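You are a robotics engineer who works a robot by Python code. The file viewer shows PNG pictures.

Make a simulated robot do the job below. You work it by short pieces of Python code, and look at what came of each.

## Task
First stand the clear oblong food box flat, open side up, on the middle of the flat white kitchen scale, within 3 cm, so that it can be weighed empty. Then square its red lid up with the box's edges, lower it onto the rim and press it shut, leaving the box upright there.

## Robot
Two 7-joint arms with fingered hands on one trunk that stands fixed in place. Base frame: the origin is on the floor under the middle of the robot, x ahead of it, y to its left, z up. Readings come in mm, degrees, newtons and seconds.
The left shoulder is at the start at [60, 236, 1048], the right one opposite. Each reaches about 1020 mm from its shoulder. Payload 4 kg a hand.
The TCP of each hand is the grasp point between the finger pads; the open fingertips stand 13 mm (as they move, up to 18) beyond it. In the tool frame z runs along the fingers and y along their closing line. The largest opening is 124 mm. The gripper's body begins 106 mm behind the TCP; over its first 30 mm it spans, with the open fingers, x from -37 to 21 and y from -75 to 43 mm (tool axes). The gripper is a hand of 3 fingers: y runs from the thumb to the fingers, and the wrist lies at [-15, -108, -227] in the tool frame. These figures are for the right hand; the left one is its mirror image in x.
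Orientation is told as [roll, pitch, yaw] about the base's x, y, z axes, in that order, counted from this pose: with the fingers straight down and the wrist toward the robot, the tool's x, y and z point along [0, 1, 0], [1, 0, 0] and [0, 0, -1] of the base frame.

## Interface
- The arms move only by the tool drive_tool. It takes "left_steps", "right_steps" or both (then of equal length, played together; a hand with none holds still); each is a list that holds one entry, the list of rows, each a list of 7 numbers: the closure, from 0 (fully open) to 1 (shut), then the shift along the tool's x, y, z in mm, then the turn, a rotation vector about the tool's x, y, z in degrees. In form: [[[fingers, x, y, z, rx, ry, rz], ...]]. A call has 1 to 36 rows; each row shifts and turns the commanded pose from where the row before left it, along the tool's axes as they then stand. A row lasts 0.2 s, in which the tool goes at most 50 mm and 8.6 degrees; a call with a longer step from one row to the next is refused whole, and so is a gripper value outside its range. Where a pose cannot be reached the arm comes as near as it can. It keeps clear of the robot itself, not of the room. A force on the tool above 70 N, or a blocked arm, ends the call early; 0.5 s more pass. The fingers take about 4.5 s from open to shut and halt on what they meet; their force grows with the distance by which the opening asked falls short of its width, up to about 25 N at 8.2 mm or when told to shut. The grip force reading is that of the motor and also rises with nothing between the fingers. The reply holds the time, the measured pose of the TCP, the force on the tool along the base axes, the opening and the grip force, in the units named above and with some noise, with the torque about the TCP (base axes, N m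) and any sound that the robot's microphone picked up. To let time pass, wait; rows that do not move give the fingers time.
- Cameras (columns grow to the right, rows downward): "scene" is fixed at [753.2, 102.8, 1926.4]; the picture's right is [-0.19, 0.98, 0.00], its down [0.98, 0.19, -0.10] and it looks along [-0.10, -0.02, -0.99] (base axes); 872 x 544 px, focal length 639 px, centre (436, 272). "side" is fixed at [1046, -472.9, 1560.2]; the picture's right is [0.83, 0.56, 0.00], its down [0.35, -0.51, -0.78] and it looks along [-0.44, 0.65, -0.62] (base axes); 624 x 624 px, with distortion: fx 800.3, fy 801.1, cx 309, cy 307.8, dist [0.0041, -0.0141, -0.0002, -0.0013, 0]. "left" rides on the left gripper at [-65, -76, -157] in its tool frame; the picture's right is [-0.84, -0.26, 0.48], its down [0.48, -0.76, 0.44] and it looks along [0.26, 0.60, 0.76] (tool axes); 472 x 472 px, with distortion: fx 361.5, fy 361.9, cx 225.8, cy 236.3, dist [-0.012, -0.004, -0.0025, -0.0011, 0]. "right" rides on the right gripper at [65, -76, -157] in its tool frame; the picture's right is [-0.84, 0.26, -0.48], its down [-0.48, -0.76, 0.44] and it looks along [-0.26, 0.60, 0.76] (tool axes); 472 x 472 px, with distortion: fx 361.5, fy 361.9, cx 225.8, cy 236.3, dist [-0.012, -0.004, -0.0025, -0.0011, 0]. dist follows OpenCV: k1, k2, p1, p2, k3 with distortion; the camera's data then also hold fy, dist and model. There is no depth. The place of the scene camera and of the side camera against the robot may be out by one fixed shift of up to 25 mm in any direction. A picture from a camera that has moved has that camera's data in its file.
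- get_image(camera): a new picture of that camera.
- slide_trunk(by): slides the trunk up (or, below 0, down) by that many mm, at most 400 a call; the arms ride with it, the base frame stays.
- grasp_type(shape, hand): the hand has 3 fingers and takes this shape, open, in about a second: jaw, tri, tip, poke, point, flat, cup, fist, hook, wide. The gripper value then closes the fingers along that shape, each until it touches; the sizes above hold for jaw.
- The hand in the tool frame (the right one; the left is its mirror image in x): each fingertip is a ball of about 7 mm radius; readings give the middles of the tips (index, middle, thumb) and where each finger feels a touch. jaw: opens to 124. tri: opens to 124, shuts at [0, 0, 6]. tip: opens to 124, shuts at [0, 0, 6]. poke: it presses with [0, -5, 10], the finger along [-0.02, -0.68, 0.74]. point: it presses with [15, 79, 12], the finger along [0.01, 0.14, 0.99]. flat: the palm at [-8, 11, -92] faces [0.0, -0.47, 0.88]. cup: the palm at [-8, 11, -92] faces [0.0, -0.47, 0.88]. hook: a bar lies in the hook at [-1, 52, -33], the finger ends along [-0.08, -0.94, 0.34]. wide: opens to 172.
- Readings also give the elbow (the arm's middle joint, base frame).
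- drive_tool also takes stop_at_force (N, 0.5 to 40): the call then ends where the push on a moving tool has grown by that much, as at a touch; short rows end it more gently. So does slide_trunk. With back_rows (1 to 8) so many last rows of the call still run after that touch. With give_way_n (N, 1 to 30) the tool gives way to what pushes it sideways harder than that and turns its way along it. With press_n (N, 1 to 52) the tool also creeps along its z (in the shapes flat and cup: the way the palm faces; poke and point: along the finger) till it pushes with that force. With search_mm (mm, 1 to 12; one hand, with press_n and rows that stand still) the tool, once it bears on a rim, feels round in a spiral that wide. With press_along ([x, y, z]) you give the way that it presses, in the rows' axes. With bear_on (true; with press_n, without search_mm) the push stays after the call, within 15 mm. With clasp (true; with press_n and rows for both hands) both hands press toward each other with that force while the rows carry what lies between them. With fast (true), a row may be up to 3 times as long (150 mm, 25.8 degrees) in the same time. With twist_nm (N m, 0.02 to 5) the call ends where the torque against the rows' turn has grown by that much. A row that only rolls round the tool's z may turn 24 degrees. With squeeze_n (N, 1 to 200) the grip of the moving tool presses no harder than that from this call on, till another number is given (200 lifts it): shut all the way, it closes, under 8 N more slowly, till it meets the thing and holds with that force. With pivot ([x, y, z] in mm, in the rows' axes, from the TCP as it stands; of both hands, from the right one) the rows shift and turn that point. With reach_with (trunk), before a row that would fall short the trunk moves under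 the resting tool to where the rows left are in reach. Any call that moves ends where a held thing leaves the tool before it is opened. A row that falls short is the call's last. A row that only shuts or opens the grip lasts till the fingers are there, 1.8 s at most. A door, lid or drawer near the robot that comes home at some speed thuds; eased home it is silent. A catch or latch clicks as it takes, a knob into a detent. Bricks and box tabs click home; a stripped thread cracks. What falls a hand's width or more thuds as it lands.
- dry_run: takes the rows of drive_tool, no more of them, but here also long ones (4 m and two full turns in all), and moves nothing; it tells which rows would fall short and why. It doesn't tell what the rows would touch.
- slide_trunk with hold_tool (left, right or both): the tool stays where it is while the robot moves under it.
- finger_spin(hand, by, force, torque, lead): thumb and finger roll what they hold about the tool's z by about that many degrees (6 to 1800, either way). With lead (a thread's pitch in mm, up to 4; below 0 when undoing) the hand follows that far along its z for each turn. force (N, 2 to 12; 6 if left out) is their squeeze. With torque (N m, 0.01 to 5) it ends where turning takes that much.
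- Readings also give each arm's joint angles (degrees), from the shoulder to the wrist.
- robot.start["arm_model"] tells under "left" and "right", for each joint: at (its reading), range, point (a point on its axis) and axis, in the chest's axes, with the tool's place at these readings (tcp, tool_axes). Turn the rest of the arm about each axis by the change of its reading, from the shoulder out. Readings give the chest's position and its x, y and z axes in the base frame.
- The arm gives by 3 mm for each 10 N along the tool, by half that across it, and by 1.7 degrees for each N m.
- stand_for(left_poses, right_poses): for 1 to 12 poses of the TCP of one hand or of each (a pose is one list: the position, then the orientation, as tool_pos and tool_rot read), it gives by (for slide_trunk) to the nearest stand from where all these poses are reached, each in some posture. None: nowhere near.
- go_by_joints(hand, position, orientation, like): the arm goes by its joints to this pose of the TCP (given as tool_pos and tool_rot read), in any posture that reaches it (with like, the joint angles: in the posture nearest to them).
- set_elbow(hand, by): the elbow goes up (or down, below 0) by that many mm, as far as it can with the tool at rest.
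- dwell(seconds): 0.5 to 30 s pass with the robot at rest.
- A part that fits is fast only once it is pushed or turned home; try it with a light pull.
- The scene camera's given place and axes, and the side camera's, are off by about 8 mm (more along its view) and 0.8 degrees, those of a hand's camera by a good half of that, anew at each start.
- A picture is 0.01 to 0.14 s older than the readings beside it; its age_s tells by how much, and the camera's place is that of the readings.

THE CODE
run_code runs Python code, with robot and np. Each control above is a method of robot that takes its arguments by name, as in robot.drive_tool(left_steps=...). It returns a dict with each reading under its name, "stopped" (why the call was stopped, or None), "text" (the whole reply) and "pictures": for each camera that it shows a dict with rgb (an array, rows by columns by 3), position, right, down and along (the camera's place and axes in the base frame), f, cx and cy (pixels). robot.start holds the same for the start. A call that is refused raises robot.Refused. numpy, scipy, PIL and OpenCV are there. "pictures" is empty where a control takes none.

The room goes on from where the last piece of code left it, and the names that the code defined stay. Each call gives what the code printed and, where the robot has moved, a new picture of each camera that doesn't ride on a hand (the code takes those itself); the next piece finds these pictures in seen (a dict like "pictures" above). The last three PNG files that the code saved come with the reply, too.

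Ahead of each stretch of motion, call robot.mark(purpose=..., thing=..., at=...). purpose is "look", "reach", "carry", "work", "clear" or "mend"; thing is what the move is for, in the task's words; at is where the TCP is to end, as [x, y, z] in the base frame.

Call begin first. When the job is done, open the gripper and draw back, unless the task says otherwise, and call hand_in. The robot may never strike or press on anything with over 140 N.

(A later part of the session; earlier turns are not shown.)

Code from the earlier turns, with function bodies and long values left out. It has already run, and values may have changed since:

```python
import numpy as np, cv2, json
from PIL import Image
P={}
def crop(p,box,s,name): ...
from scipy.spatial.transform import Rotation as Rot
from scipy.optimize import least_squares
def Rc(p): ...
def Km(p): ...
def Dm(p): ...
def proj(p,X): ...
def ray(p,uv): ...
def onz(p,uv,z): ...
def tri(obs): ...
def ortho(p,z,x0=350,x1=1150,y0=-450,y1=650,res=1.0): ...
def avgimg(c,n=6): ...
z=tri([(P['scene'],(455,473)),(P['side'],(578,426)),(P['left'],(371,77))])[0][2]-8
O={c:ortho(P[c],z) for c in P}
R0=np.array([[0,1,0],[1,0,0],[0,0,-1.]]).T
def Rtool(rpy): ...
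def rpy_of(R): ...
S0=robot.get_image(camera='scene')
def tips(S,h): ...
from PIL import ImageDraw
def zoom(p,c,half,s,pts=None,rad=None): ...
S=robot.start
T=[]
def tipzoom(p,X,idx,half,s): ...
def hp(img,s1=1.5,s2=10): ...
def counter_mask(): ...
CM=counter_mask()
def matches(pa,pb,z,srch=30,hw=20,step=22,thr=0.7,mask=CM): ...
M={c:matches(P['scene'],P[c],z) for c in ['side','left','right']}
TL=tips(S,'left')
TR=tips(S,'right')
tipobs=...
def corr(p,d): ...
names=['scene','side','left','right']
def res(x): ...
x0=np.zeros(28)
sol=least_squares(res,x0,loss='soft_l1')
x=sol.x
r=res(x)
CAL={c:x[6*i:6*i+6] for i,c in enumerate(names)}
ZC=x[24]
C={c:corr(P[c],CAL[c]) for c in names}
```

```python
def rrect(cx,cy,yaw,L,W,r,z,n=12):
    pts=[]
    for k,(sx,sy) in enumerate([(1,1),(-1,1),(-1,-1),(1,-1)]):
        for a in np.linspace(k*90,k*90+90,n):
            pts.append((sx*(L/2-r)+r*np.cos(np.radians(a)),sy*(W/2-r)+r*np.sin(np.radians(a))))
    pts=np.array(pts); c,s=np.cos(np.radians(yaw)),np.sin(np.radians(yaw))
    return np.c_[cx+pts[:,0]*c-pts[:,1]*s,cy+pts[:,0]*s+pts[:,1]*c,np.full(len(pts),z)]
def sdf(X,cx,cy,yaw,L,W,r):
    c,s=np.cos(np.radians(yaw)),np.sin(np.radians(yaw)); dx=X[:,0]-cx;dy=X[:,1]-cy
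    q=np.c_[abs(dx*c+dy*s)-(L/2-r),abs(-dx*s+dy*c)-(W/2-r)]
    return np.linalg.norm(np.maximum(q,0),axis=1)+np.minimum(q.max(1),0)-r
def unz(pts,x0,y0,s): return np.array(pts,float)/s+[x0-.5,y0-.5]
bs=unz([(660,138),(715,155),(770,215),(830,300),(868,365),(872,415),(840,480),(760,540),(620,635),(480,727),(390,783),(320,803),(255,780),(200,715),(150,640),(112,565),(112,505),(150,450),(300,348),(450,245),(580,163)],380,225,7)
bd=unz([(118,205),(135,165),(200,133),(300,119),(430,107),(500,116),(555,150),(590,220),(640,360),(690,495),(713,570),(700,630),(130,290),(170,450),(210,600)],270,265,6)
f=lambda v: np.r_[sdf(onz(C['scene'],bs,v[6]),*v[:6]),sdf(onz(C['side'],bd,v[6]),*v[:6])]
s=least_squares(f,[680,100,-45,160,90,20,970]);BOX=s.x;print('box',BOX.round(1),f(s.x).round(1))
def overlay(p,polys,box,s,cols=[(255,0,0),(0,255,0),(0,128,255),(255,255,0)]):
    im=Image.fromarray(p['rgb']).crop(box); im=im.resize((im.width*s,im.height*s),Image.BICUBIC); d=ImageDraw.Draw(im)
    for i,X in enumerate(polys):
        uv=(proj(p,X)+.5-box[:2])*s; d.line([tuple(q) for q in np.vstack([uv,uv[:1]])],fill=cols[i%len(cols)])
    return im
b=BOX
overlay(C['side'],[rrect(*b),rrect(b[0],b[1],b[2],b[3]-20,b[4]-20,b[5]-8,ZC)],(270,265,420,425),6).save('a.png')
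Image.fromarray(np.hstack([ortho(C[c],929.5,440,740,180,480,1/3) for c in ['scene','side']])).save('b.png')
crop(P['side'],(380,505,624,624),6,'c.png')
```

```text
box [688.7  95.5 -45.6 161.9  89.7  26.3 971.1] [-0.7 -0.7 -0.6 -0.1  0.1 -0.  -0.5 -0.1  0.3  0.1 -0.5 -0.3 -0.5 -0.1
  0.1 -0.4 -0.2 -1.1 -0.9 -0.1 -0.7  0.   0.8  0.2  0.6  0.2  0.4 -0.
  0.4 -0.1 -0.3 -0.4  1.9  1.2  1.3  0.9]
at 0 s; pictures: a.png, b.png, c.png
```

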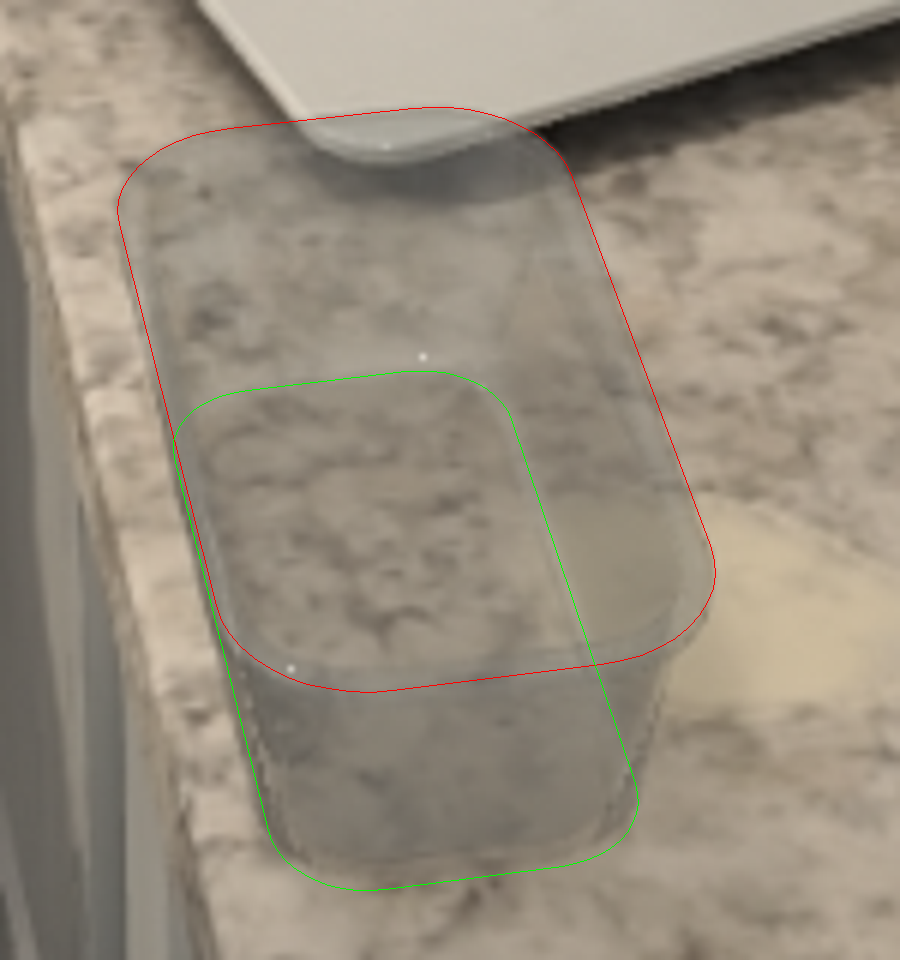

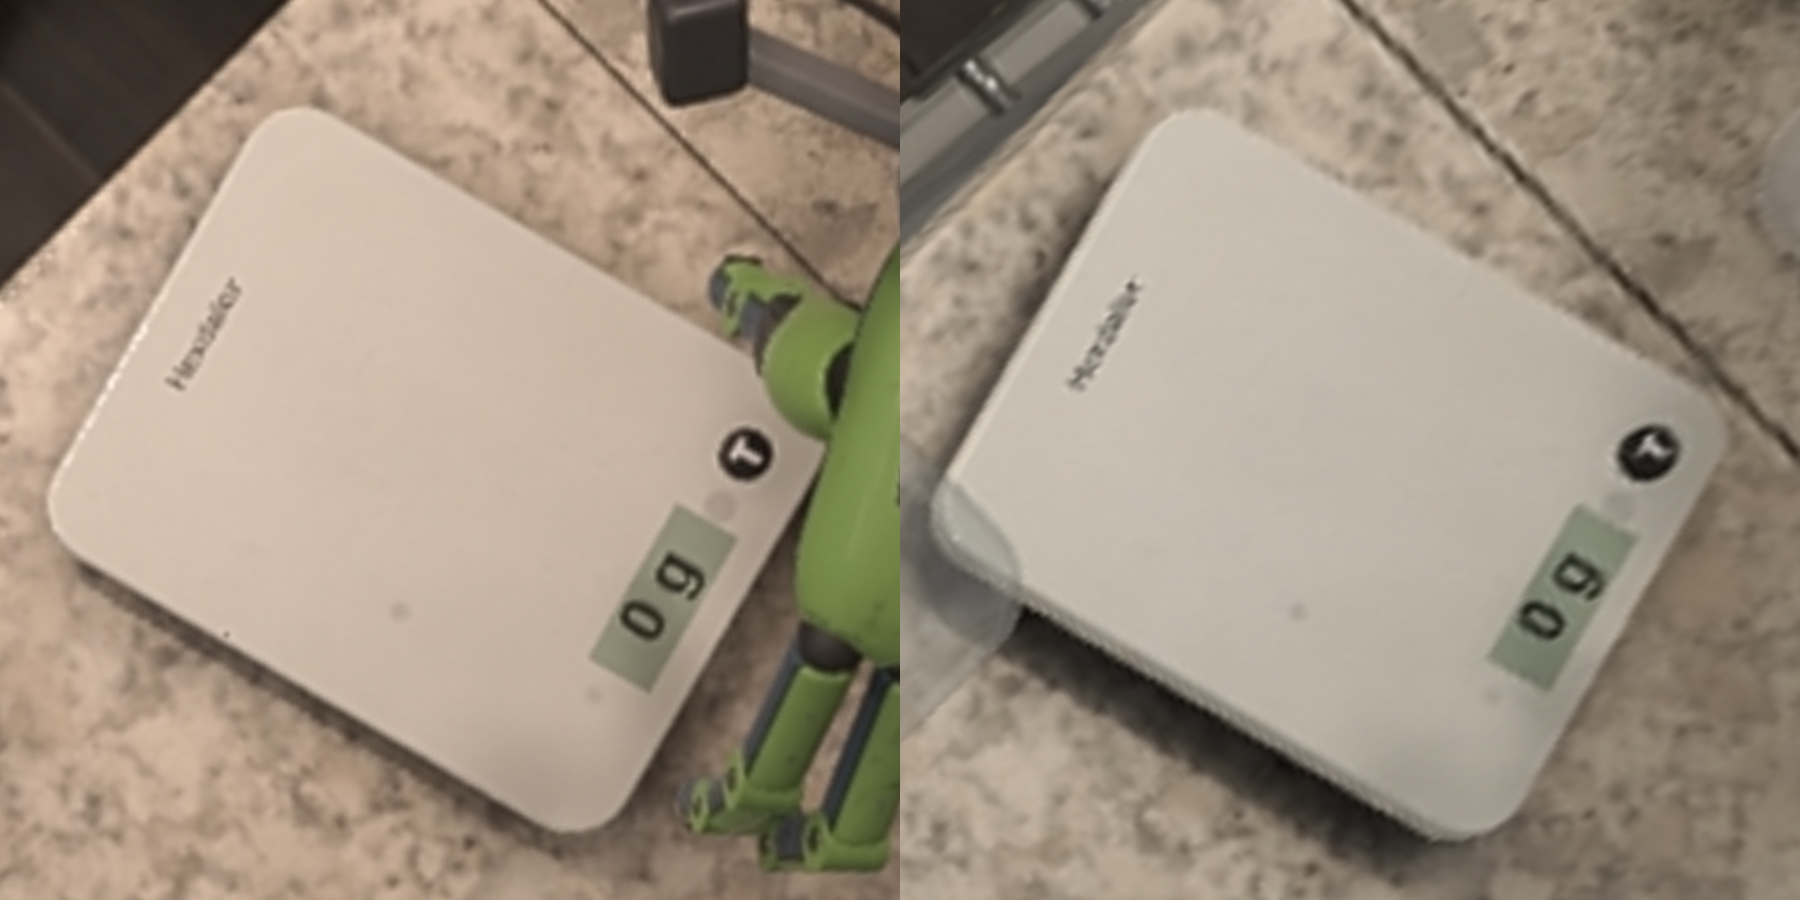

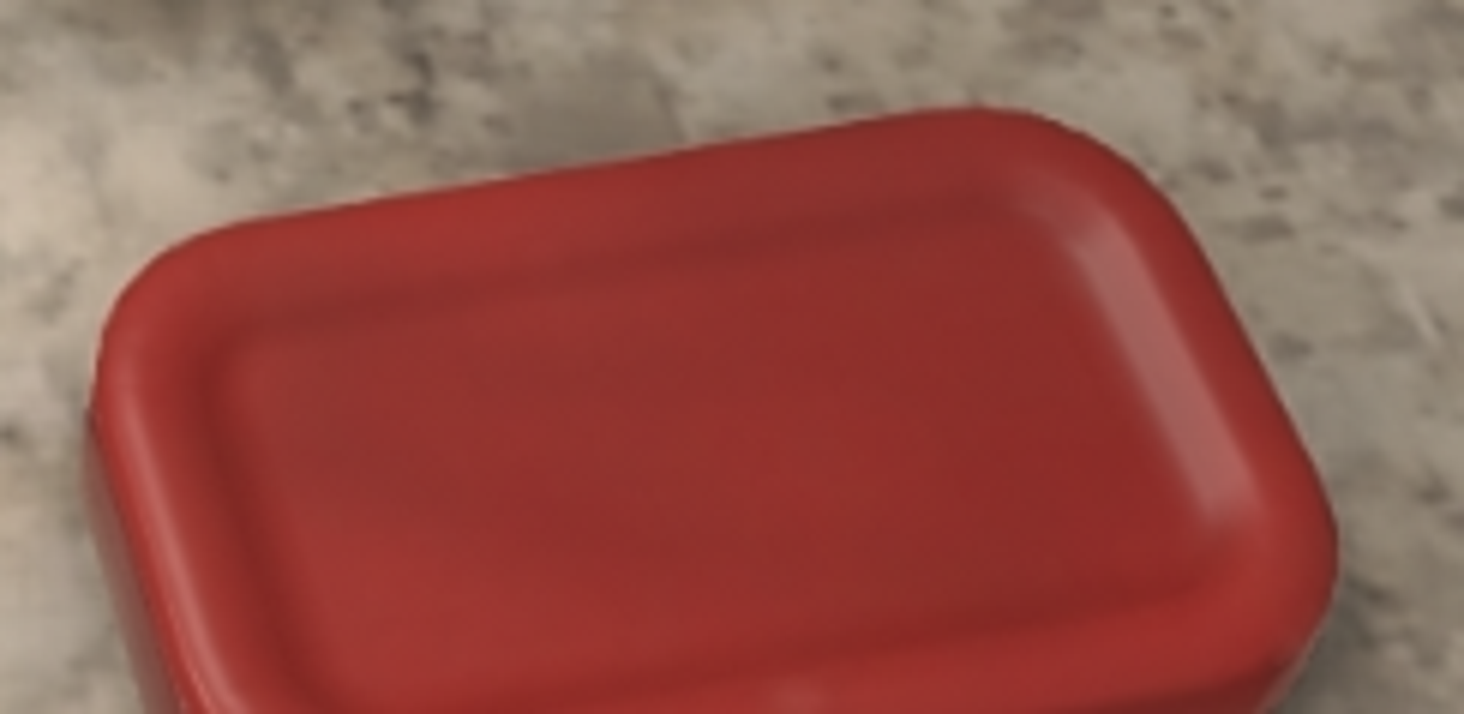

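```python
SC=np.array([596.5,325.7,929.5])
def redcontour(p,box=None,s=6):
    im=p['rgb'].astype('f4')
    if box is None: box=(0,0,im.shape[1],im.shape[0])
    im=im[box[1]:box[3],box[0]:box[2]]
    im=cv2.resize(im,None,fx=s,fy=s,interpolation=cv2.INTER_CUBIC)
    m=(im[...,1]/(im[...,0]+1)<0.62).astype('u1')
    cs,_=cv2.findContours(m,cv2.RETR_EXTERNAL,cv2.CHAIN_APPROX_NONE); c=max(cs,key=cv2.contourArea)[:,0,:]
    ok=(c[:,0]>s)&(c[:,1]>s)&(c[:,0]<m.shape[1]-s)&(c[:,1]<m.shape[0]-s)
    return ((c[ok]+.5)/s-.5+box[:2])[::8]
LC={'scene':redcontour(P['scene'],(245,380,375,515)),'side':redcontour(P['side'],(380,505,624,624)),'right':redcontour(P['right'],(70,35,205,180))}
def lidpts(L,W,r,h,ht,tw,to,e=2.5):
    # lid frame: top at z=0
    body=np.vstack([rrect(0,0,0,L-2*e,W-2*e,r-e,0),rrect(0,0,0,L-.6*e,W-.6*e,r-.3*e,-.3*e),rrect(0,0,0,L,W,r,-e),rrect(0,0,0,L,W,r,-h)])
    tabs=[np.array([[sx*(L/2+o),sy*tw/2,zz] for o in (to,to-2) for sy in(-1,1) for zz in(-4,-ht)]) for sx in (-1,1)]
    return [body]+tabs
def sildist(p,parts,uv):
    D=[]
    for X in parts:
        q=proj(p,X); idx=cv2.convexHull(q.astype('f4'),returnPoints=False)[:,0]; h=q[idx]
        e=np.roll(h,-1,0)-h; n=np.c_[e[:,1],-e[:,0]]; n/=np.linalg.norm(n,axis=1,keepdims=True)+1e-12
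        n*=np.sign(((h-h.mean(0))*n).sum(1))[:,None]
        D.append((uv@n.T-(h*n).sum(1)).max(1))
    return np.min(D,0)
def Rz(a): return Rot.from_euler('z',a,degrees=True).as_matrix()
def f(v):
    parts=[X@Rz(v[3]).T+v[:3] for X in lidpts(*v[4:])]
    return np.concatenate([sildist(C[c],parts,LC[c]) for c in LC])
s=least_squares(f,[955,-65,932,45,168,96,28,12,21,45,1.5],loss='soft_l1',f_scale=.5);LID=s.x;print(LID.round(1),np.std(f(s.x)))
parts=[X@Rz(LID[3]).T+LID[:3] for X in lidpts(*LID[4:])]
overlay(C['right'],parts,(70,35,205,180),7).save('a.png')
overlay(C['scene'],parts,(245,380,375,515),7).save('b.png')
print(onz(C['right'],unz([(480,899),(710,881)],70,35,7),ZC))
```

```text
[961.6 -71.4 936.4  44.8 170.   98.2  30.5  15.8  19.   44.7   2.1] 0.5576643024388825
[[ 885.35954106 -113.02216154  910.78944798]
 [ 920.24732188 -148.02773852  910.78944798]]
at 0 s; pictures: a.png, b.png
```

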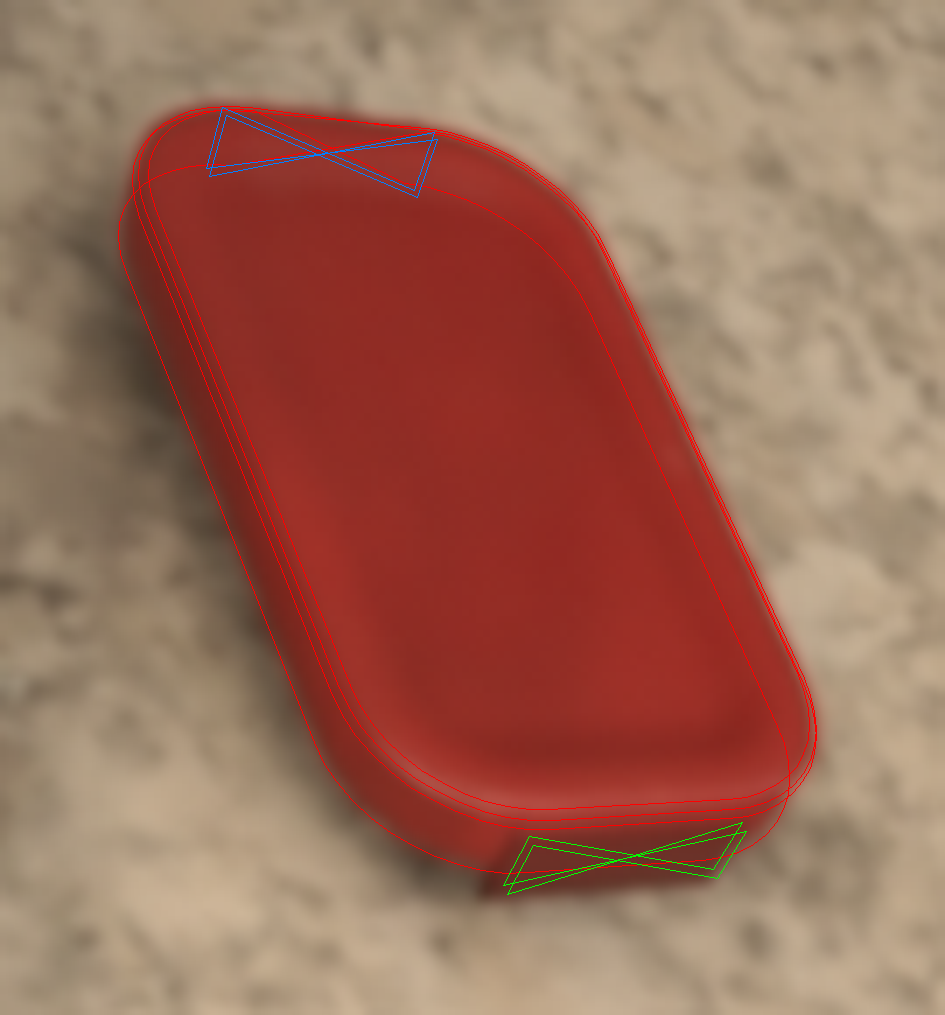

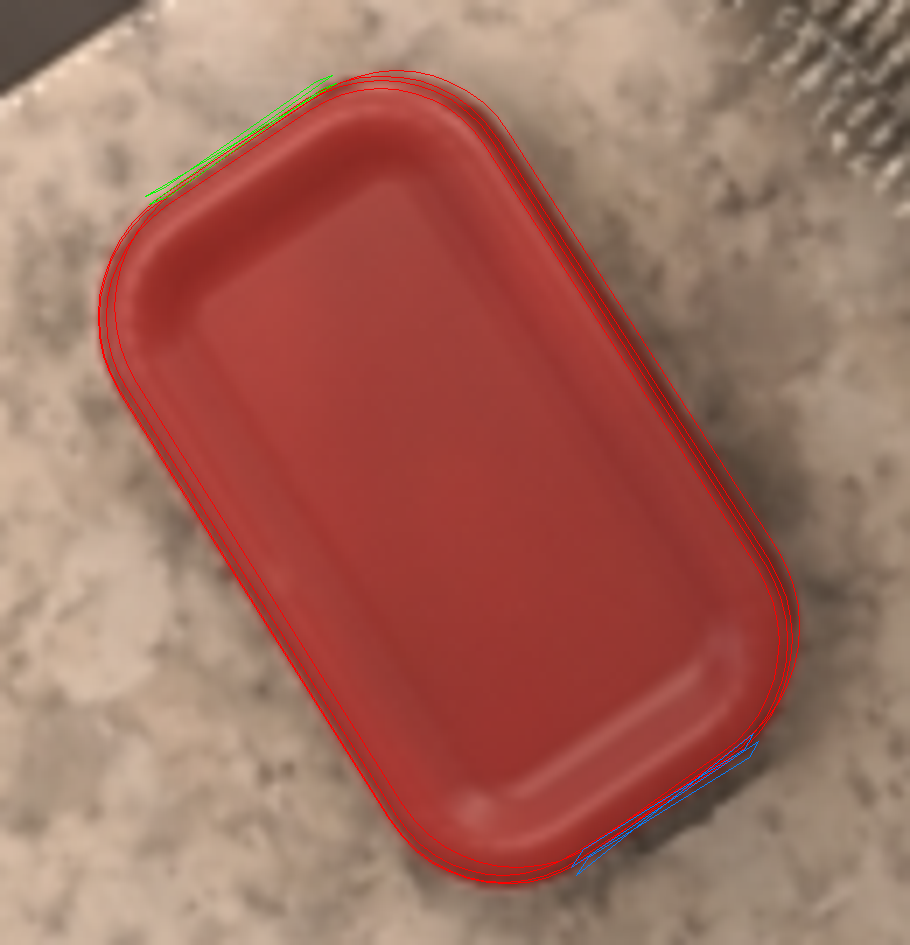

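```python
AM=robot.start['arm_model']
def fk(h,q,chest=np.array([2.1,-.2,1047.8])):
    m=AM[h]; R=np.eye(3); t=np.zeros(3); pts=[]
    for i in range(7):
        a=np.array(m['axis'][i]);a/=np.linalg.norm(a);p=np.array(m['point'][i])
        pts.append(R@p+t)
        Ri=Rot.from_rotvec(a*np.radians(q[i]-m['at'][i])).as_matrix()
        t=t+R@(p-Ri@p); R=R@Ri
    A=np.array(robot.start['chest axes']).T
    return A@(R@np.array(m['tcp'])+t)+chest, A@R@np.array(m['tool_axes']).T, np.array(pts)@A.T+chest
def ik(h,pos,R,q0,chest=np.array([2.1,-.2,1047.8]),w=0.01):
    rg=np.array(AM[h]['range'])
    def f(q):
        p,Rq,_=fk(h,q,chest); return np.r_[p-pos,5*Rot.from_matrix(Rq@R.T).as_rotvec(degrees=True),w*(q-q0)]
    s=least_squares(f,np.clip(q0,rg[:,0]+1,rg[:,1]-1),bounds=(rg[:,0],rg[:,1])); return s.x,np.linalg.norm(f(s.x)[:6])
def Rg(yaw,tilt=0,pitch=0): return Rz(yaw)@R0@Rot.from_euler('x',pitch,degrees=True).as_matrix()@Rot.from_euler('y',tilt,degrees=True).as_matrix()
print(Rg(-45,25)@np.array([-15,-108,-227]))
u=np.array([np.cos(np.radians(44.8)),np.sin(np.radians(44.8)),0])
qR=np.array(S['right_joint angles']);qL=np.array(S['left_joint angles'])
for off in [0,-15,-30]:
    for tilt in [15,20,25,30,35]:
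        p=np.array([961.5,-71.5,934])+off*u; R=Rg(-45.2,tilt)
        q,e=ik('right',p,R,qR)
        r=robot.stand_for(right_poses=[list(p)+list(rpy_of(R))])
        print(off,tilt,q.round(0),round(e,1),r['text'][:120].replace('\n',' '))
for psi in [-30,0]:
  for tilt in [0,25]:
    q,e=ik('right',np.array([596,326,995]),Rg(psi,tilt),qR);print('R scale',psi,tilt,q.round(),round(e,1),fk('right',q)[2][[3,5]].round())
q,e=ik('left',np.array([689,95,950]),Rg(44.4),qL);print(q.round(),e,fk('left',q)[2][[3,5]].round())
q,e=ik('left',np.array([596,326,970]),Rg(-30),q);print(q.round(),e,fk('left',q)[2][[3,5]].round())
for zz in (1350,1400,1450): print(onz(C['scene'],[(770,495),(871,425),(712,482)],zz).round())
print('bottle tip',tri([(C['scene'],(803,283)),(C['side'],(455,87))]))
```

```text
[-153.81620429   -1.08113955  199.39259373]
0 15 [-17.  83. -14.  12. -34.  59.  72.] 22.9 by: None
0 20 [-15.  83.  -6.  12. -41.  57.  74.] 10.2 by: None
0 25 [-15.  78.  -4.  22. -43.  50.  80.] 0.0 by: None
0 30 [-16.  71. -10.  37. -42.  38.  89.] 0.0 by: None
0 35 [-18.  68. -16.  45. -39.  29.  94.] 0.0 by: None
-15 15 [-15.  82.  -7.  12. -40.  61.  72.] 13.0 by: None
-15 20 [-14.  82.  -2.  12. -44.  58.  74.] 0.3 by: None
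-15 25 [-16.  71.  -8.  35. -43.  44.  85.] 0.0 by: None
-15 30 [-17.  68. -13.  44. -41.  35.  91.] 0.0 by: None
-15 35 [-20.  66. -20.  51. -37.  25.  95.] 0.0 by: 0.0
-30 15 [-15.  82.  -3.  12. -44.  62.  71.] 3.2 by: None
-30 20 [-15.  72.  -7.  32. -44.  50.  81.] 0.0 by: None
-30 25 [-17.  67. -11.  43. -43.  40.  87.] 0.0 by: None
-30 30 [-18.  65. -16.  50. -40.  31.  92.] 0.0 by: 0.0
-30 35 [-21.  63. -24.  56. -34.  22.  94.] 0.0 by: 0.0
R scale -30 0 [-56.  79.  -4.  30. -45.  86.  88.] 0.0 [[ 284.   60. 1197.]
 [ 495.  367. 1222.]]
R scale -30 25 [-61.  59. -12.  73. -51.  48. 121.] 0.0 [[ 2.420e+02 -1.000e+00  1.316e+03]
 [ 4.480e+02  2.850e+02  1.194e+03]]
R scale 0 0 [-53.  65.  -0.  56. -48.  59.  72.] 0.0 [[ 285.    2. 1277.]
 [ 488.  311. 1222.]]
R scale 0 25 [-54.  54. -10.  80. -42.  25.  88.] 0.0 [[ 265.  -48. 1335.]
 [ 488.  216. 1194.]]
[-44.  45. -30.  92. -44.  47.  94.] 0.004695267605114118 [[ 293.  137. 1358.]
 [ 602.   31. 1177.]]
[ -38.   25.  -62.  111. -123.  -37.   87.] 0.0039962599942703556 [[ 227.  275. 1409.]
 [ 510.  393. 1197.]]
[[ 837.  404. 1350.]
 [ 760.  483. 1350.]
 [ 835.  353. 1350.]]
[[ 829.  377. 1400.]
 [ 759.  449. 1400.]
 [ 828.  330. 1400.]]
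[[ 822.  350. 1450.]
 [ 758.  416. 1450.]
 [ 821.  308. 1450.]]
bottle tip (array([ 592.38847708,  564.09178693, 1060.61825259]), [array([-0. , -0.1]), array([0.1, 0. ])])
at 0 s; pictures: scene, side
```

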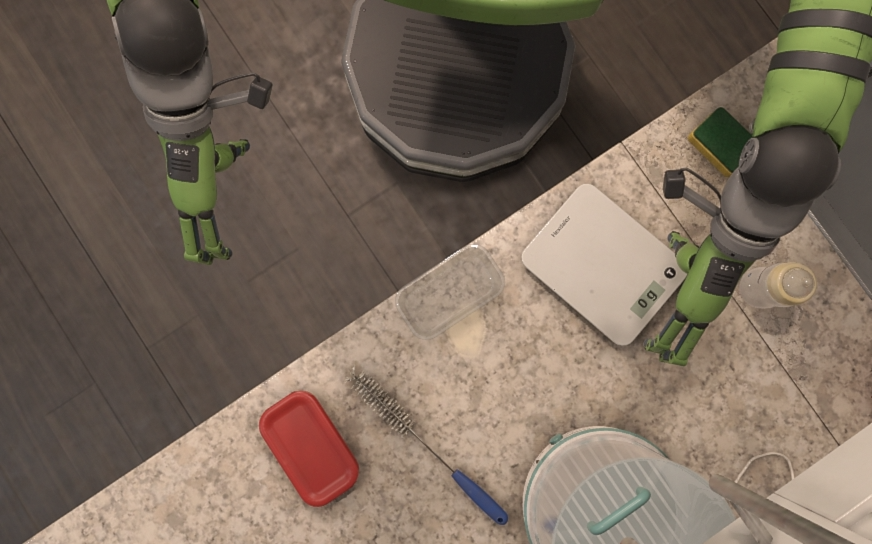

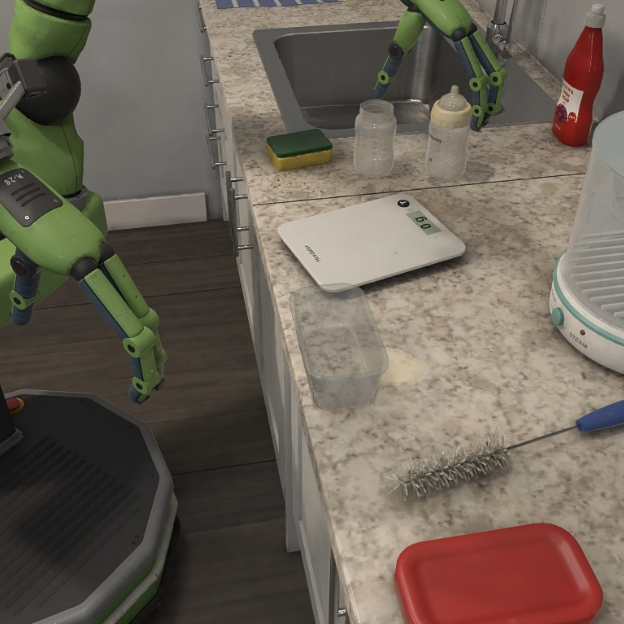

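```python
from scipy.spatial.transform import Slerp
CMD={h:(np.array(S[h+'_tool_pos'],float),Rtool(S[h+'_tool_rot'])) for h in ['left','right']}
def rows_from(p,R,poses):
    rows=[]
    for g,p2,R2 in poses:
        rows.append([float(g)]+[float(v) for v in R.T@(p2-p)]+[float(v) for v in Rot.from_matrix(R.T@R2).as_rotvec(degrees=True)]); p,R=p2,R2
    return rows
def line(p,R,p2,R2,n,g=0):
    sl=Slerp([0,1],Rot.from_matrix([R,R2]))
    return [(g,p+(np.array(p2)-p)*t,sl(t).as_matrix()) for t in np.arange(1,n+1)/n]
for off,tilt in [(0,25),(0,30),(0,35),(-15,25),(-15,30),(-30,20),(-30,25),(-40,15),(-40,20),(-40,25)]:
    p=np.array([961.5,-71.5,934])+off*u; R=Rg(-45.2,tilt)
    ps=line(*CMD['right'],p+[0,0,50],R,12)+line(p+[0,0,50],R,p,R,3)
    r=robot.dry_run(right_steps=[rows_from(*CMD['right'],ps)])
    print(off,tilt,r['text'][:500].replace('\n',' | '))
```

```text
0 25 right hand would fall short: row 12 (row 12: the arm is stretched; short by 4.0 mm and 1.0 degrees; another posture of the arm reaches the last pose; with reach_with the robot looks for a place from which the rows are in reach) | right fingertips at the last pose, as now bent (base frame): [[1016.0, -114.0, 934.0], [1005.0, -125.0, 927.0], [913.0, -22.0, 933.0]]
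0 30 every row is in reach | right fingertips at the last pose, as now bent (base frame): [[1016.0, -114.0, 935.0], [1006.0, -125.0, 926.0], [913.0, -22.0, 933.0]]
0 35 every row is in reach | right fingertips at the last pose, as now bent (base frame): [[1017.0, -114.0, 935.0], [1007.0, -124.0, 926.0], [913.0, -22.0, 933.0]]
-15 25 every row is in reach | right fingertips at the last pose, as now bent (base frame): [[1006.0, -125.0, 934.0], [995.0, -135.0, 927.0], [903.0, -33.0, 933.0]]
-15 30 every row is in reach | right fingertips at the last pose, as now bent (base frame): [[1006.0, -125.0, 935.0], [995.0, -135.0, 926.0], [903.0, -33.0, 933.0]]
-30 20 every row is in reach | right fingertips at the last pose, as now bent (base frame): [[995.0, -136.0, 933.0], [984.0, -147.0, 927.0], [892.0, -44.0, 933.0]]
-30 25 every row is in reach | right fingertips at the last pose, as now bent (base frame): [[995.0, -135.0, 934.0], [984.0, -146.0, 927.0], [892.0, -43.0, 933.0]]
-40 15 right hand would fall short: row 12 (row 12: the arm is stretched; short by 4.0 mm and 0.0 degrees; another posture of the arm reaches the last pose; with reach_with the robot looks for a place from which the rows are in reach) | right fingertips at the last pose, as now bent (base frame): [[988.0, -143.0, 932.0], [976.0, -154.0, 928.0], [885.0, -51.0, 933.0]]
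-40 20 every row is in reach | right fingertips at the last pose, as now bent (base frame): [[988.0, -143.0, 933.0], [977.0, -154.0, 927.0], [885.0, -51.0, 933.0]]
-40 25 every row is in reach | right fingertips at the last pose, as now bent (base frame): [[988.0, -142.0, 934.0], [977.0, -153.0, 927.0], [885.0, -50.0, 933.0]]
at 0 s; pictures: scene, side
```

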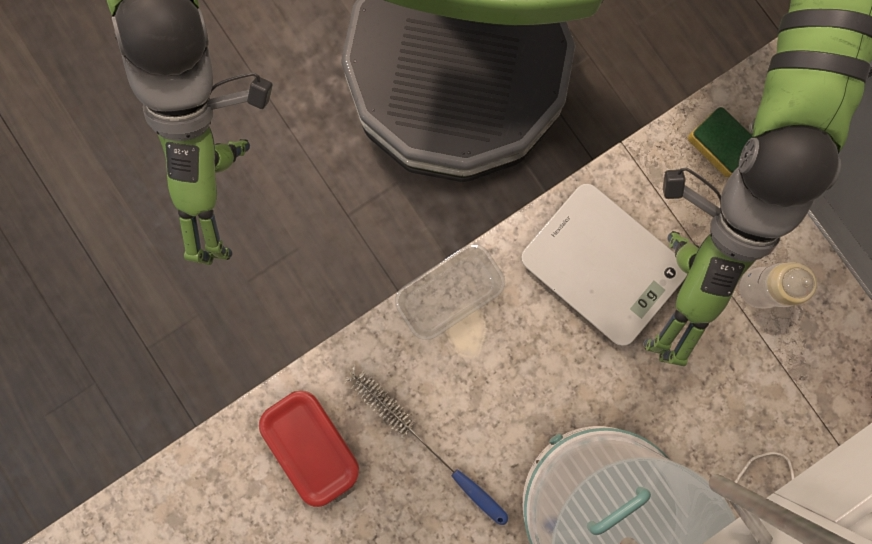

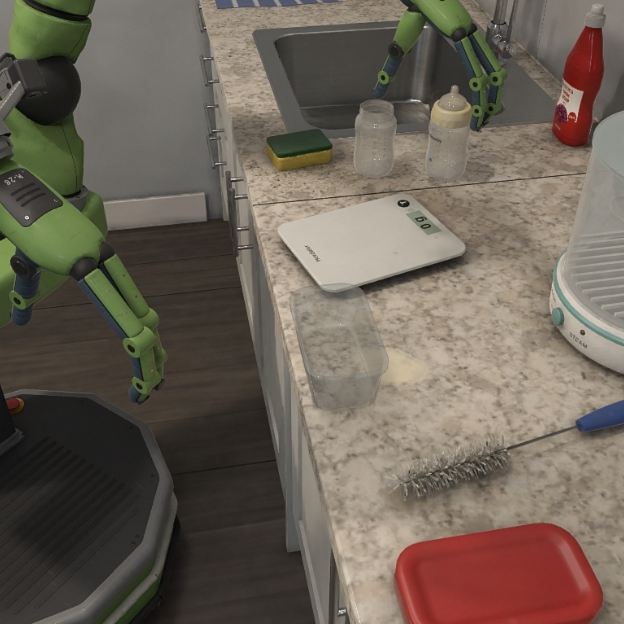

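```python
def toolview(p,Sx,h,x=0,res=1/5,yr=(-110,110),zr=(-150,30)):
    ys=np.arange(*yr,res); zs=np.arange(*zr,res); Z,Y=np.meshgrid(zs,ys,indexing='ij')
    pts=np.c_[np.full(Z.size,x),Y.ravel(),Z.ravel()]@Rtool(Sx[h+'_tool_rot']).T+Sx[h+'_tool_pos']
    uv=proj(p,pts)
    im=cv2.remap(p['rgb'],uv[:,0].reshape(Z.shape).astype('f4'),uv[:,1].reshape(Z.shape).astype('f4'),cv2.INTER_CUBIC)
    for y in range(-100,101,20):
        for zz in range(-140,30,20): cv2.circle(im,(int((y-yr[0])/res),int((zz-zr[0])/res)),2 if (y or zz) else 5,(255,0,0),-1)
    return im
Image.fromarray(np.hstack([toolview(C['side'],S,'left',res=1/4),toolview(C['side'],S,'right',x=-9,res=1/4)])).save('a.png')
crop(P['side'],(350,0,530,140),6,'b.png')
```

```text
at 0 s; pictures: a.png, b.png
```

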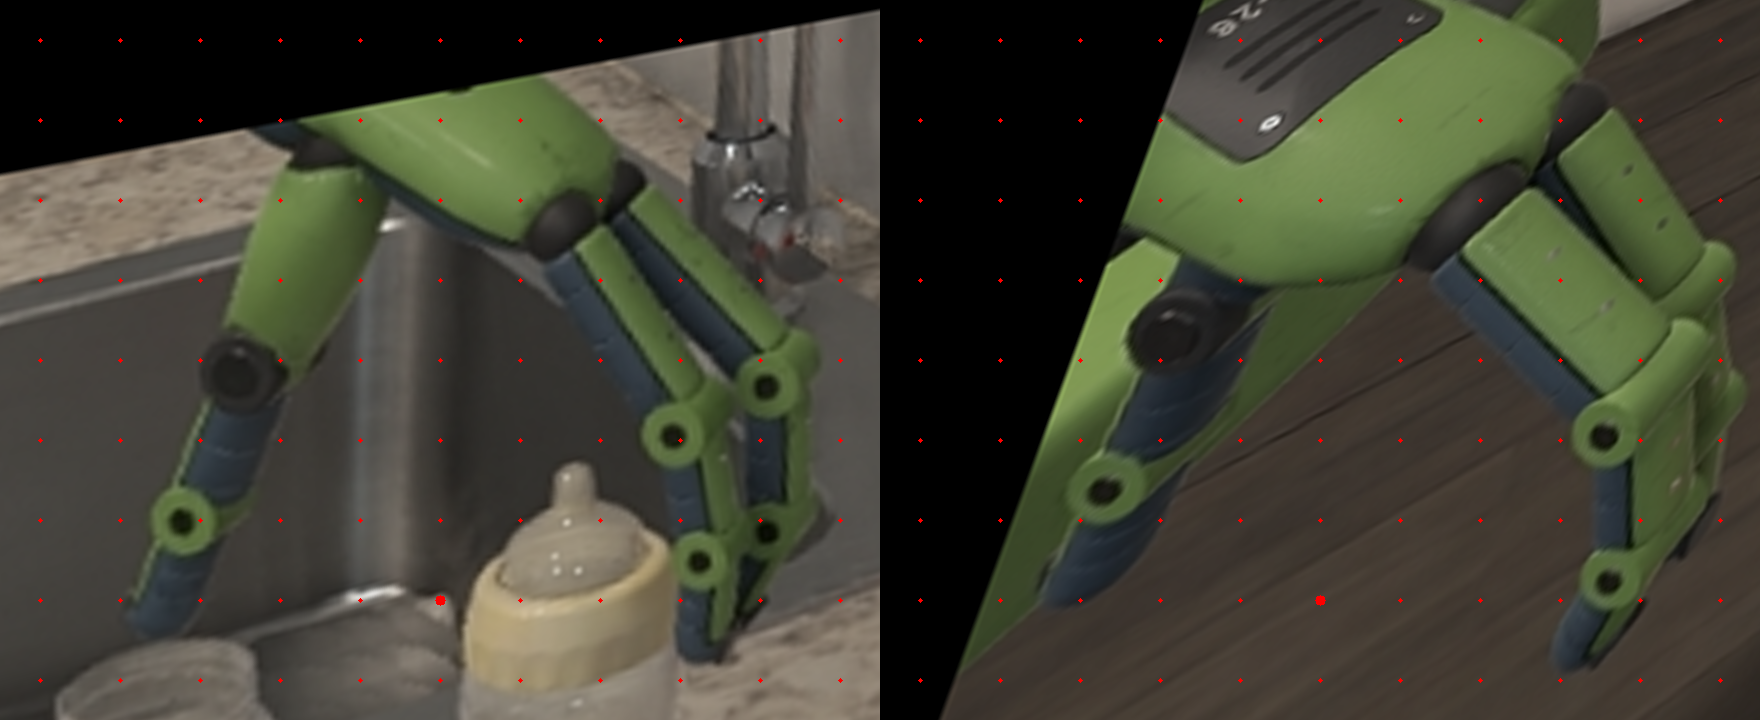

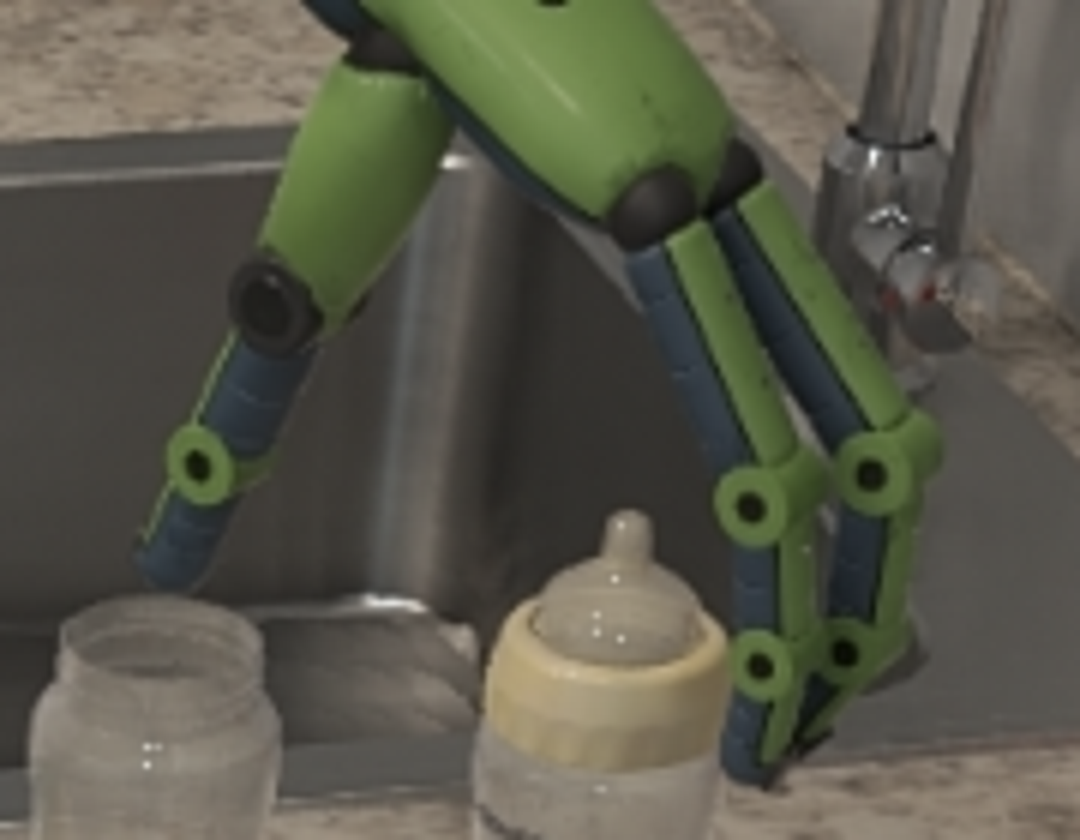

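```python
from math import comb
def curve(h,ctrl,R2,n,g0,g1=None,rspan=(0,0.85),gspan=(0,.8),start=None):
    p,R=start if start is not None else CMD[h]
    cp=np.array([p]+[np.array(c,float) for c in ctrl]); m=len(cp)-1
    tt=np.linspace(0,1,400); B=np.array([comb(m,i)*tt**i*(1-tt)**(m-i) for i in range(m+1)]).T@cp
    sarc=np.r_[0,np.cumsum(np.linalg.norm(np.diff(B,axis=0),axis=1)+1e-9)]; sarc/=sarc[-1]
    sl=Slerp([0,1],Rot.from_matrix([R,R2])); out=[]
    if g1 is None: g1=g0
    for k in range(1,n+1):
        t=k/n; e=0.25*t+0.75*(3*t*t-2*t**3)
        pos=np.array([np.interp(e,sarc,B[:,j]) for j in range(3)])
        a=np.clip((e-rspan[0])/(rspan[1]-rspan[0]),0,1); b=np.clip((e-gspan[0])/(gspan[1]-gspan[0]),0,1)
        out.append((g0+(g1-g0)*b,pos,sl(a).as_matrix()))
    return out
LOG=[]
def go(left=None,right=None,dry=False,**kw):
    a={}
    for h,ps in (('left',left),('right',right)):
        if ps is not None:
            rw=rows_from(*CMD[h],ps); a[h+'_steps']=[rw]
            if dry: print(h,'max step',np.linalg.norm(np.array(rw)[:,1:4],axis=1).max().round(1),np.linalg.norm(np.array(rw)[:,4:],axis=1).max().round(1))
    if dry:
        r=robot.dry_run(**a); print(r['text']); return r
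    r=robot.drive_tool(**a,**kw); LOG.append(r)
    for h,ps in (('left',left),('right',right)):
        if ps is not None:
            if r['stopped'] or 'press_n' in kw or 'give_way_n' in kw: CMD[h]=(np.array(r[h+'_tool_pos'],float),Rtool(r[h+'_tool_rot']))
            else: CMD[h]=(np.array(ps[-1][1],float),ps[-1][2])
    print('stopped:',r['stopped']); print(r['text']); return r
RB=Rg(44.4); pB=np.array([BOX[0],BOX[1],966.])-2*RB[:,1]
ps=curve('left',[[675,170,1115],pB+[0,0,150],pB+[0,0,90],pB],RB,14,0,0.07)
r=go(left=ps,dry=True)
for g,p,R in ps: print(p.round(),rpy_of(R).round())
if 'every row is in reach' in r['text']:
    robot.mark(purpose='reach',thing='clear oblong food box',at=[float(v) for v in pB])
    r=go(left=ps); S1=r
    P1={c:avgimg(c,4) for c in ['scene','side','left']}
    C1={c:corr(P1[c],CAL[c]) for c in P1}
    overlay(C1['left'],[rrect(*BOX)],(0,0,472,472),2).save('a.png')
```

```text
left max step 36.6 5.1
every row is in reach
left fingertips at the last pose, as now bent (base frame): [[741.0, 136.0, 962.0], [729.0, 148.0, 962.0], [636.0, 45.0, 965.0]]
[ 648.  349. 1124.] [0. 0. 2.]
[ 651.  332. 1123.] [0. 0. 4.]
[ 654.  308. 1122.] [0. 0. 7.]
[ 659.  279. 1121.] [ 0.  0. 11.]
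[ 664.  246. 1118.] [ 0.  0. 16.]
[ 669.  212. 1115.] [ 0.  0. 21.]
[ 674.  176. 1109.] [ 0.  0. 26.]
[ 680.  141. 1098.] [ 0.  0. 31.]
[ 684.  114. 1077.] [ 0.  0. 36.]
[ 686.  100. 1048.] [ 0.  0. 41.]
[ 687.   95. 1019.] [ 0.  0. 44.]
[687.  94. 995.] [ 0.  0. 44.]
[687.  94. 977.] [ 0.  0. 44.]
[687.  94. 966.] [ 0.  0. 44.]
stopped: None
t: 4.0
left_tool_pos: [687.8, 93.8, 966.7]
left_tool_rot: [0.1, 0.3, 44.3]
left_wrist_force: [0.4, -0.8, -0.8]
left_wrist_torque: [0.03, -0.02, 0.05]
left_width: 113.7
left_grip_force: 0.2
left_shape: jaw
left_fingertips: [[-7.5, 65.1, 6.1], [9.6, 64.3, 4.5], [0.2, -64.9, 3.0]]
left_joint angles: [-31.5, 39.9, -10.2, 91.4, -58.2, 56.7, 100.6]
left_elbow: [307.2, 193.7, 1359.1]
right_tool_pos: [636.2, -199.5, 1133.0]
right_tool_rot: [0.0, 0.1, 0.0]
right_wrist_force: [-0.7, 0.2, 0.6]
right_wrist_torque: [0.0, -0.02, 0.02]
right_width: 123.7
right_grip_force: 0.0
right_shape: jaw
right_fingertips: [[7.7, 69.5, 4.3], [-9.5, 69.2, 4.4], [-0.1, -69.4, 2.3]]
right_joint angles: [-10.2, 12.1, 6.0, 98.6, -40.8, 43.0, 32.9]
right_elbow: [180.1, -341.6, 1412.6]
left joints allow a turn about the tool's z of: [200.0, -100.0]
trunk travel left (down, up): [-411.0, 179.0]
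chest position: [2.0, -0.8, 1047.6]
chest axes: [[1.0, 0.0, -0.0021], [0.0, 1.0, 0.0005], [0.0021, -0.0005, 1.0]]
at 4 s; pictures: scene, side, a.png
```

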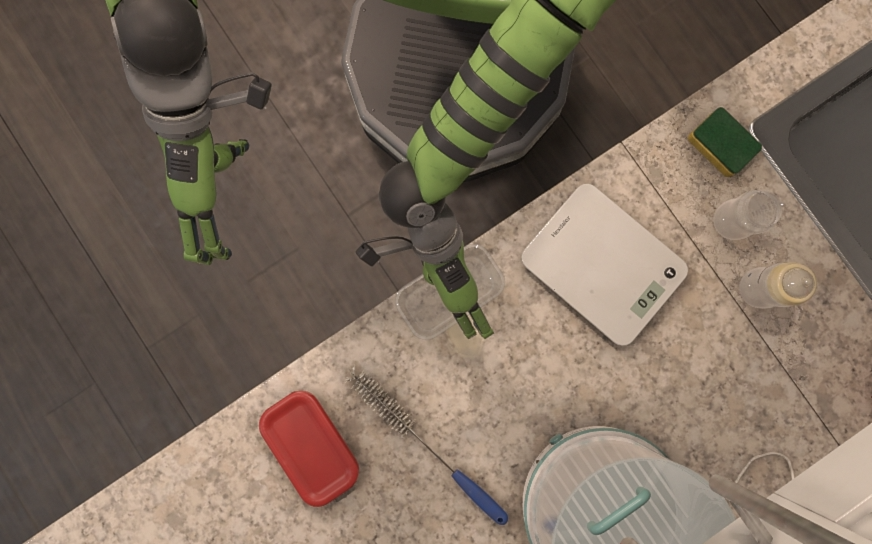

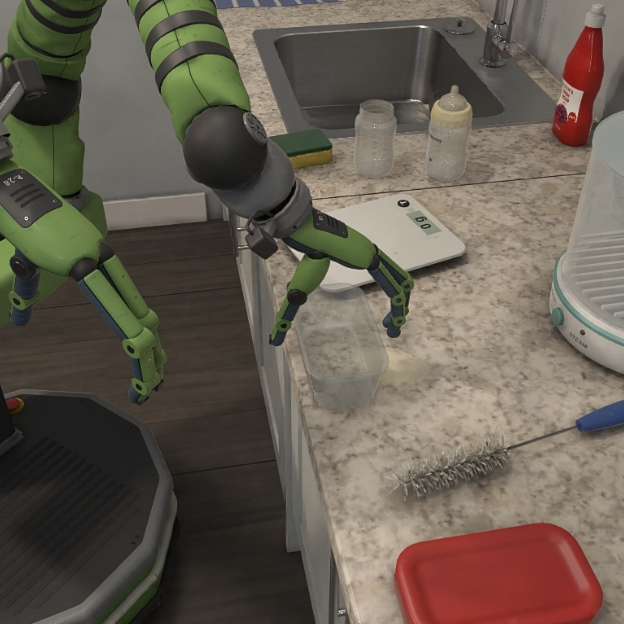

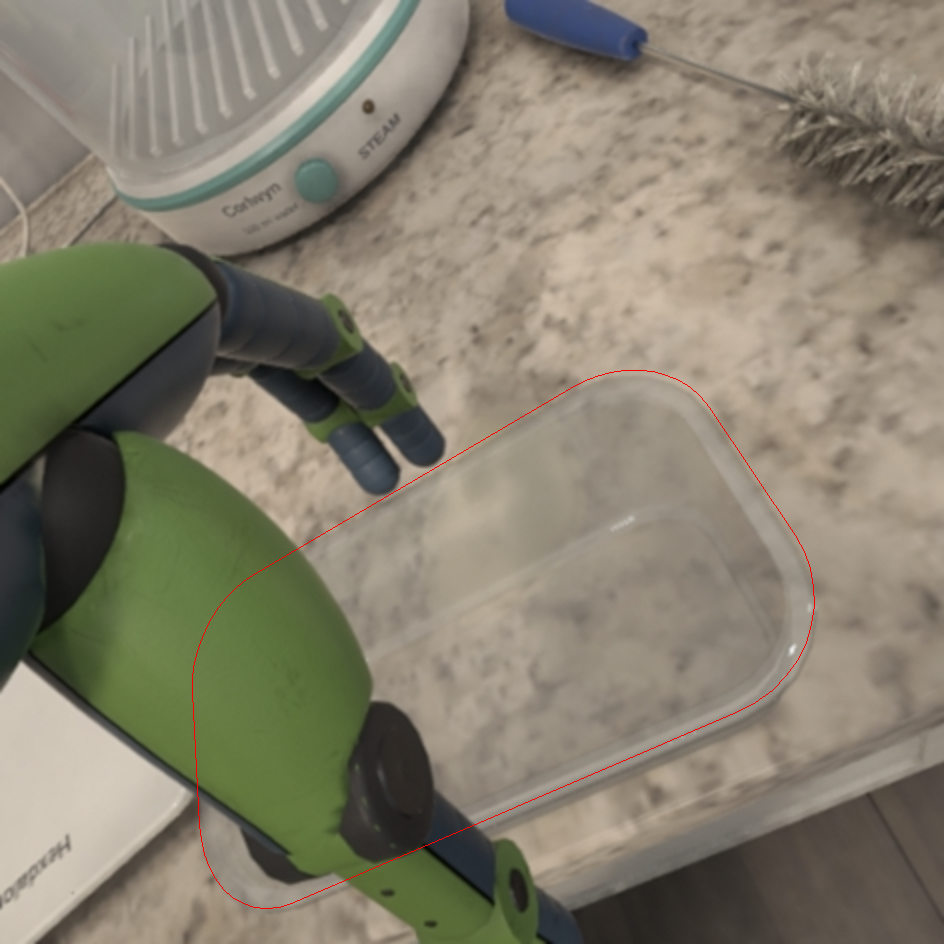

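```python
robot.mark(purpose='reach',thing='clear oblong food box',at=[float(v) for v in pB])
r=go(left=[(0.6,*CMD['left'])],squeeze_n=10); S2=r
P2={c:avgimg(c,4) for c in ['scene','side','left']}
C2={c:corr(P2[c],CAL[c]) for c in P2}
overlay(C2['left'],[rrect(*BOX)],(0,0,472,472),2).save('a.png')
overlay(C2['side'],[rrect(*BOX)],(260,255,430,425),6).save('b.png')
```

```text
stopped: None
t: 5.5
left_tool_pos: [686.5, 92.2, 969.9]
left_tool_rot: [-0.1, 0.6, 44.2]
left_wrist_force: [-2.1, -0.7, 3.7]
left_mean force: [-0.5, -0.47, 1.83]
left_wrist_torque: [-0.18, 0.18, -0.05]
left_width: 87.7
left_grip_force: 10.4
left_shape: jaw
left_fingertips: [[-7.9, 48.7, 5.4], [9.0, 47.9, 5.1], [-1.0, -54.6, 3.7]]
left_touch: [[-8.0, 46.1, 0.4], [9.8, 45.4, -0.6], [-0.4, -45.2, -1.4]]
left_joint angles: [-31.3, 39.8, -9.9, 91.2, -57.7, 56.8, 100.0]
left_elbow: [303.9, 200.6, 1357.9]
right_tool_pos: [636.1, -199.7, 1133.0]
right_tool_rot: [0.0, 0.1, 0.0]
right_wrist_force: [-0.8, -0.4, 0.2]
right_mean force: [-0.1, -0.24, -0.02]
right_wrist_torque: [-0.02, 0.03, -0.01]
right_width: 123.7
right_grip_force: 0.1
right_shape: jaw
right_fingertips: [[7.7, 69.5, 4.3], [-9.5, 69.2, 4.4], [-0.1, -69.4, 2.3]]
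right_joint angles: [-10.2, 12.1, 6.0, 98.6, -40.8, 43.0, 32.9]
right_elbow: [180.1, -341.6, 1412.6]
left joints allow a turn about the tool's z of: [200.0, -100.0]
trunk travel left (down, up): [-411.0, 179.0]
chest position: [1.6, -0.9, 1047.6]
chest axes: [[1.0, 0.0, -0.0018], [0.0, 1.0, 0.0006], [0.0018, -0.0006, 1.0]]
at 6 s; pictures: scene, side, a.png, b.png
```

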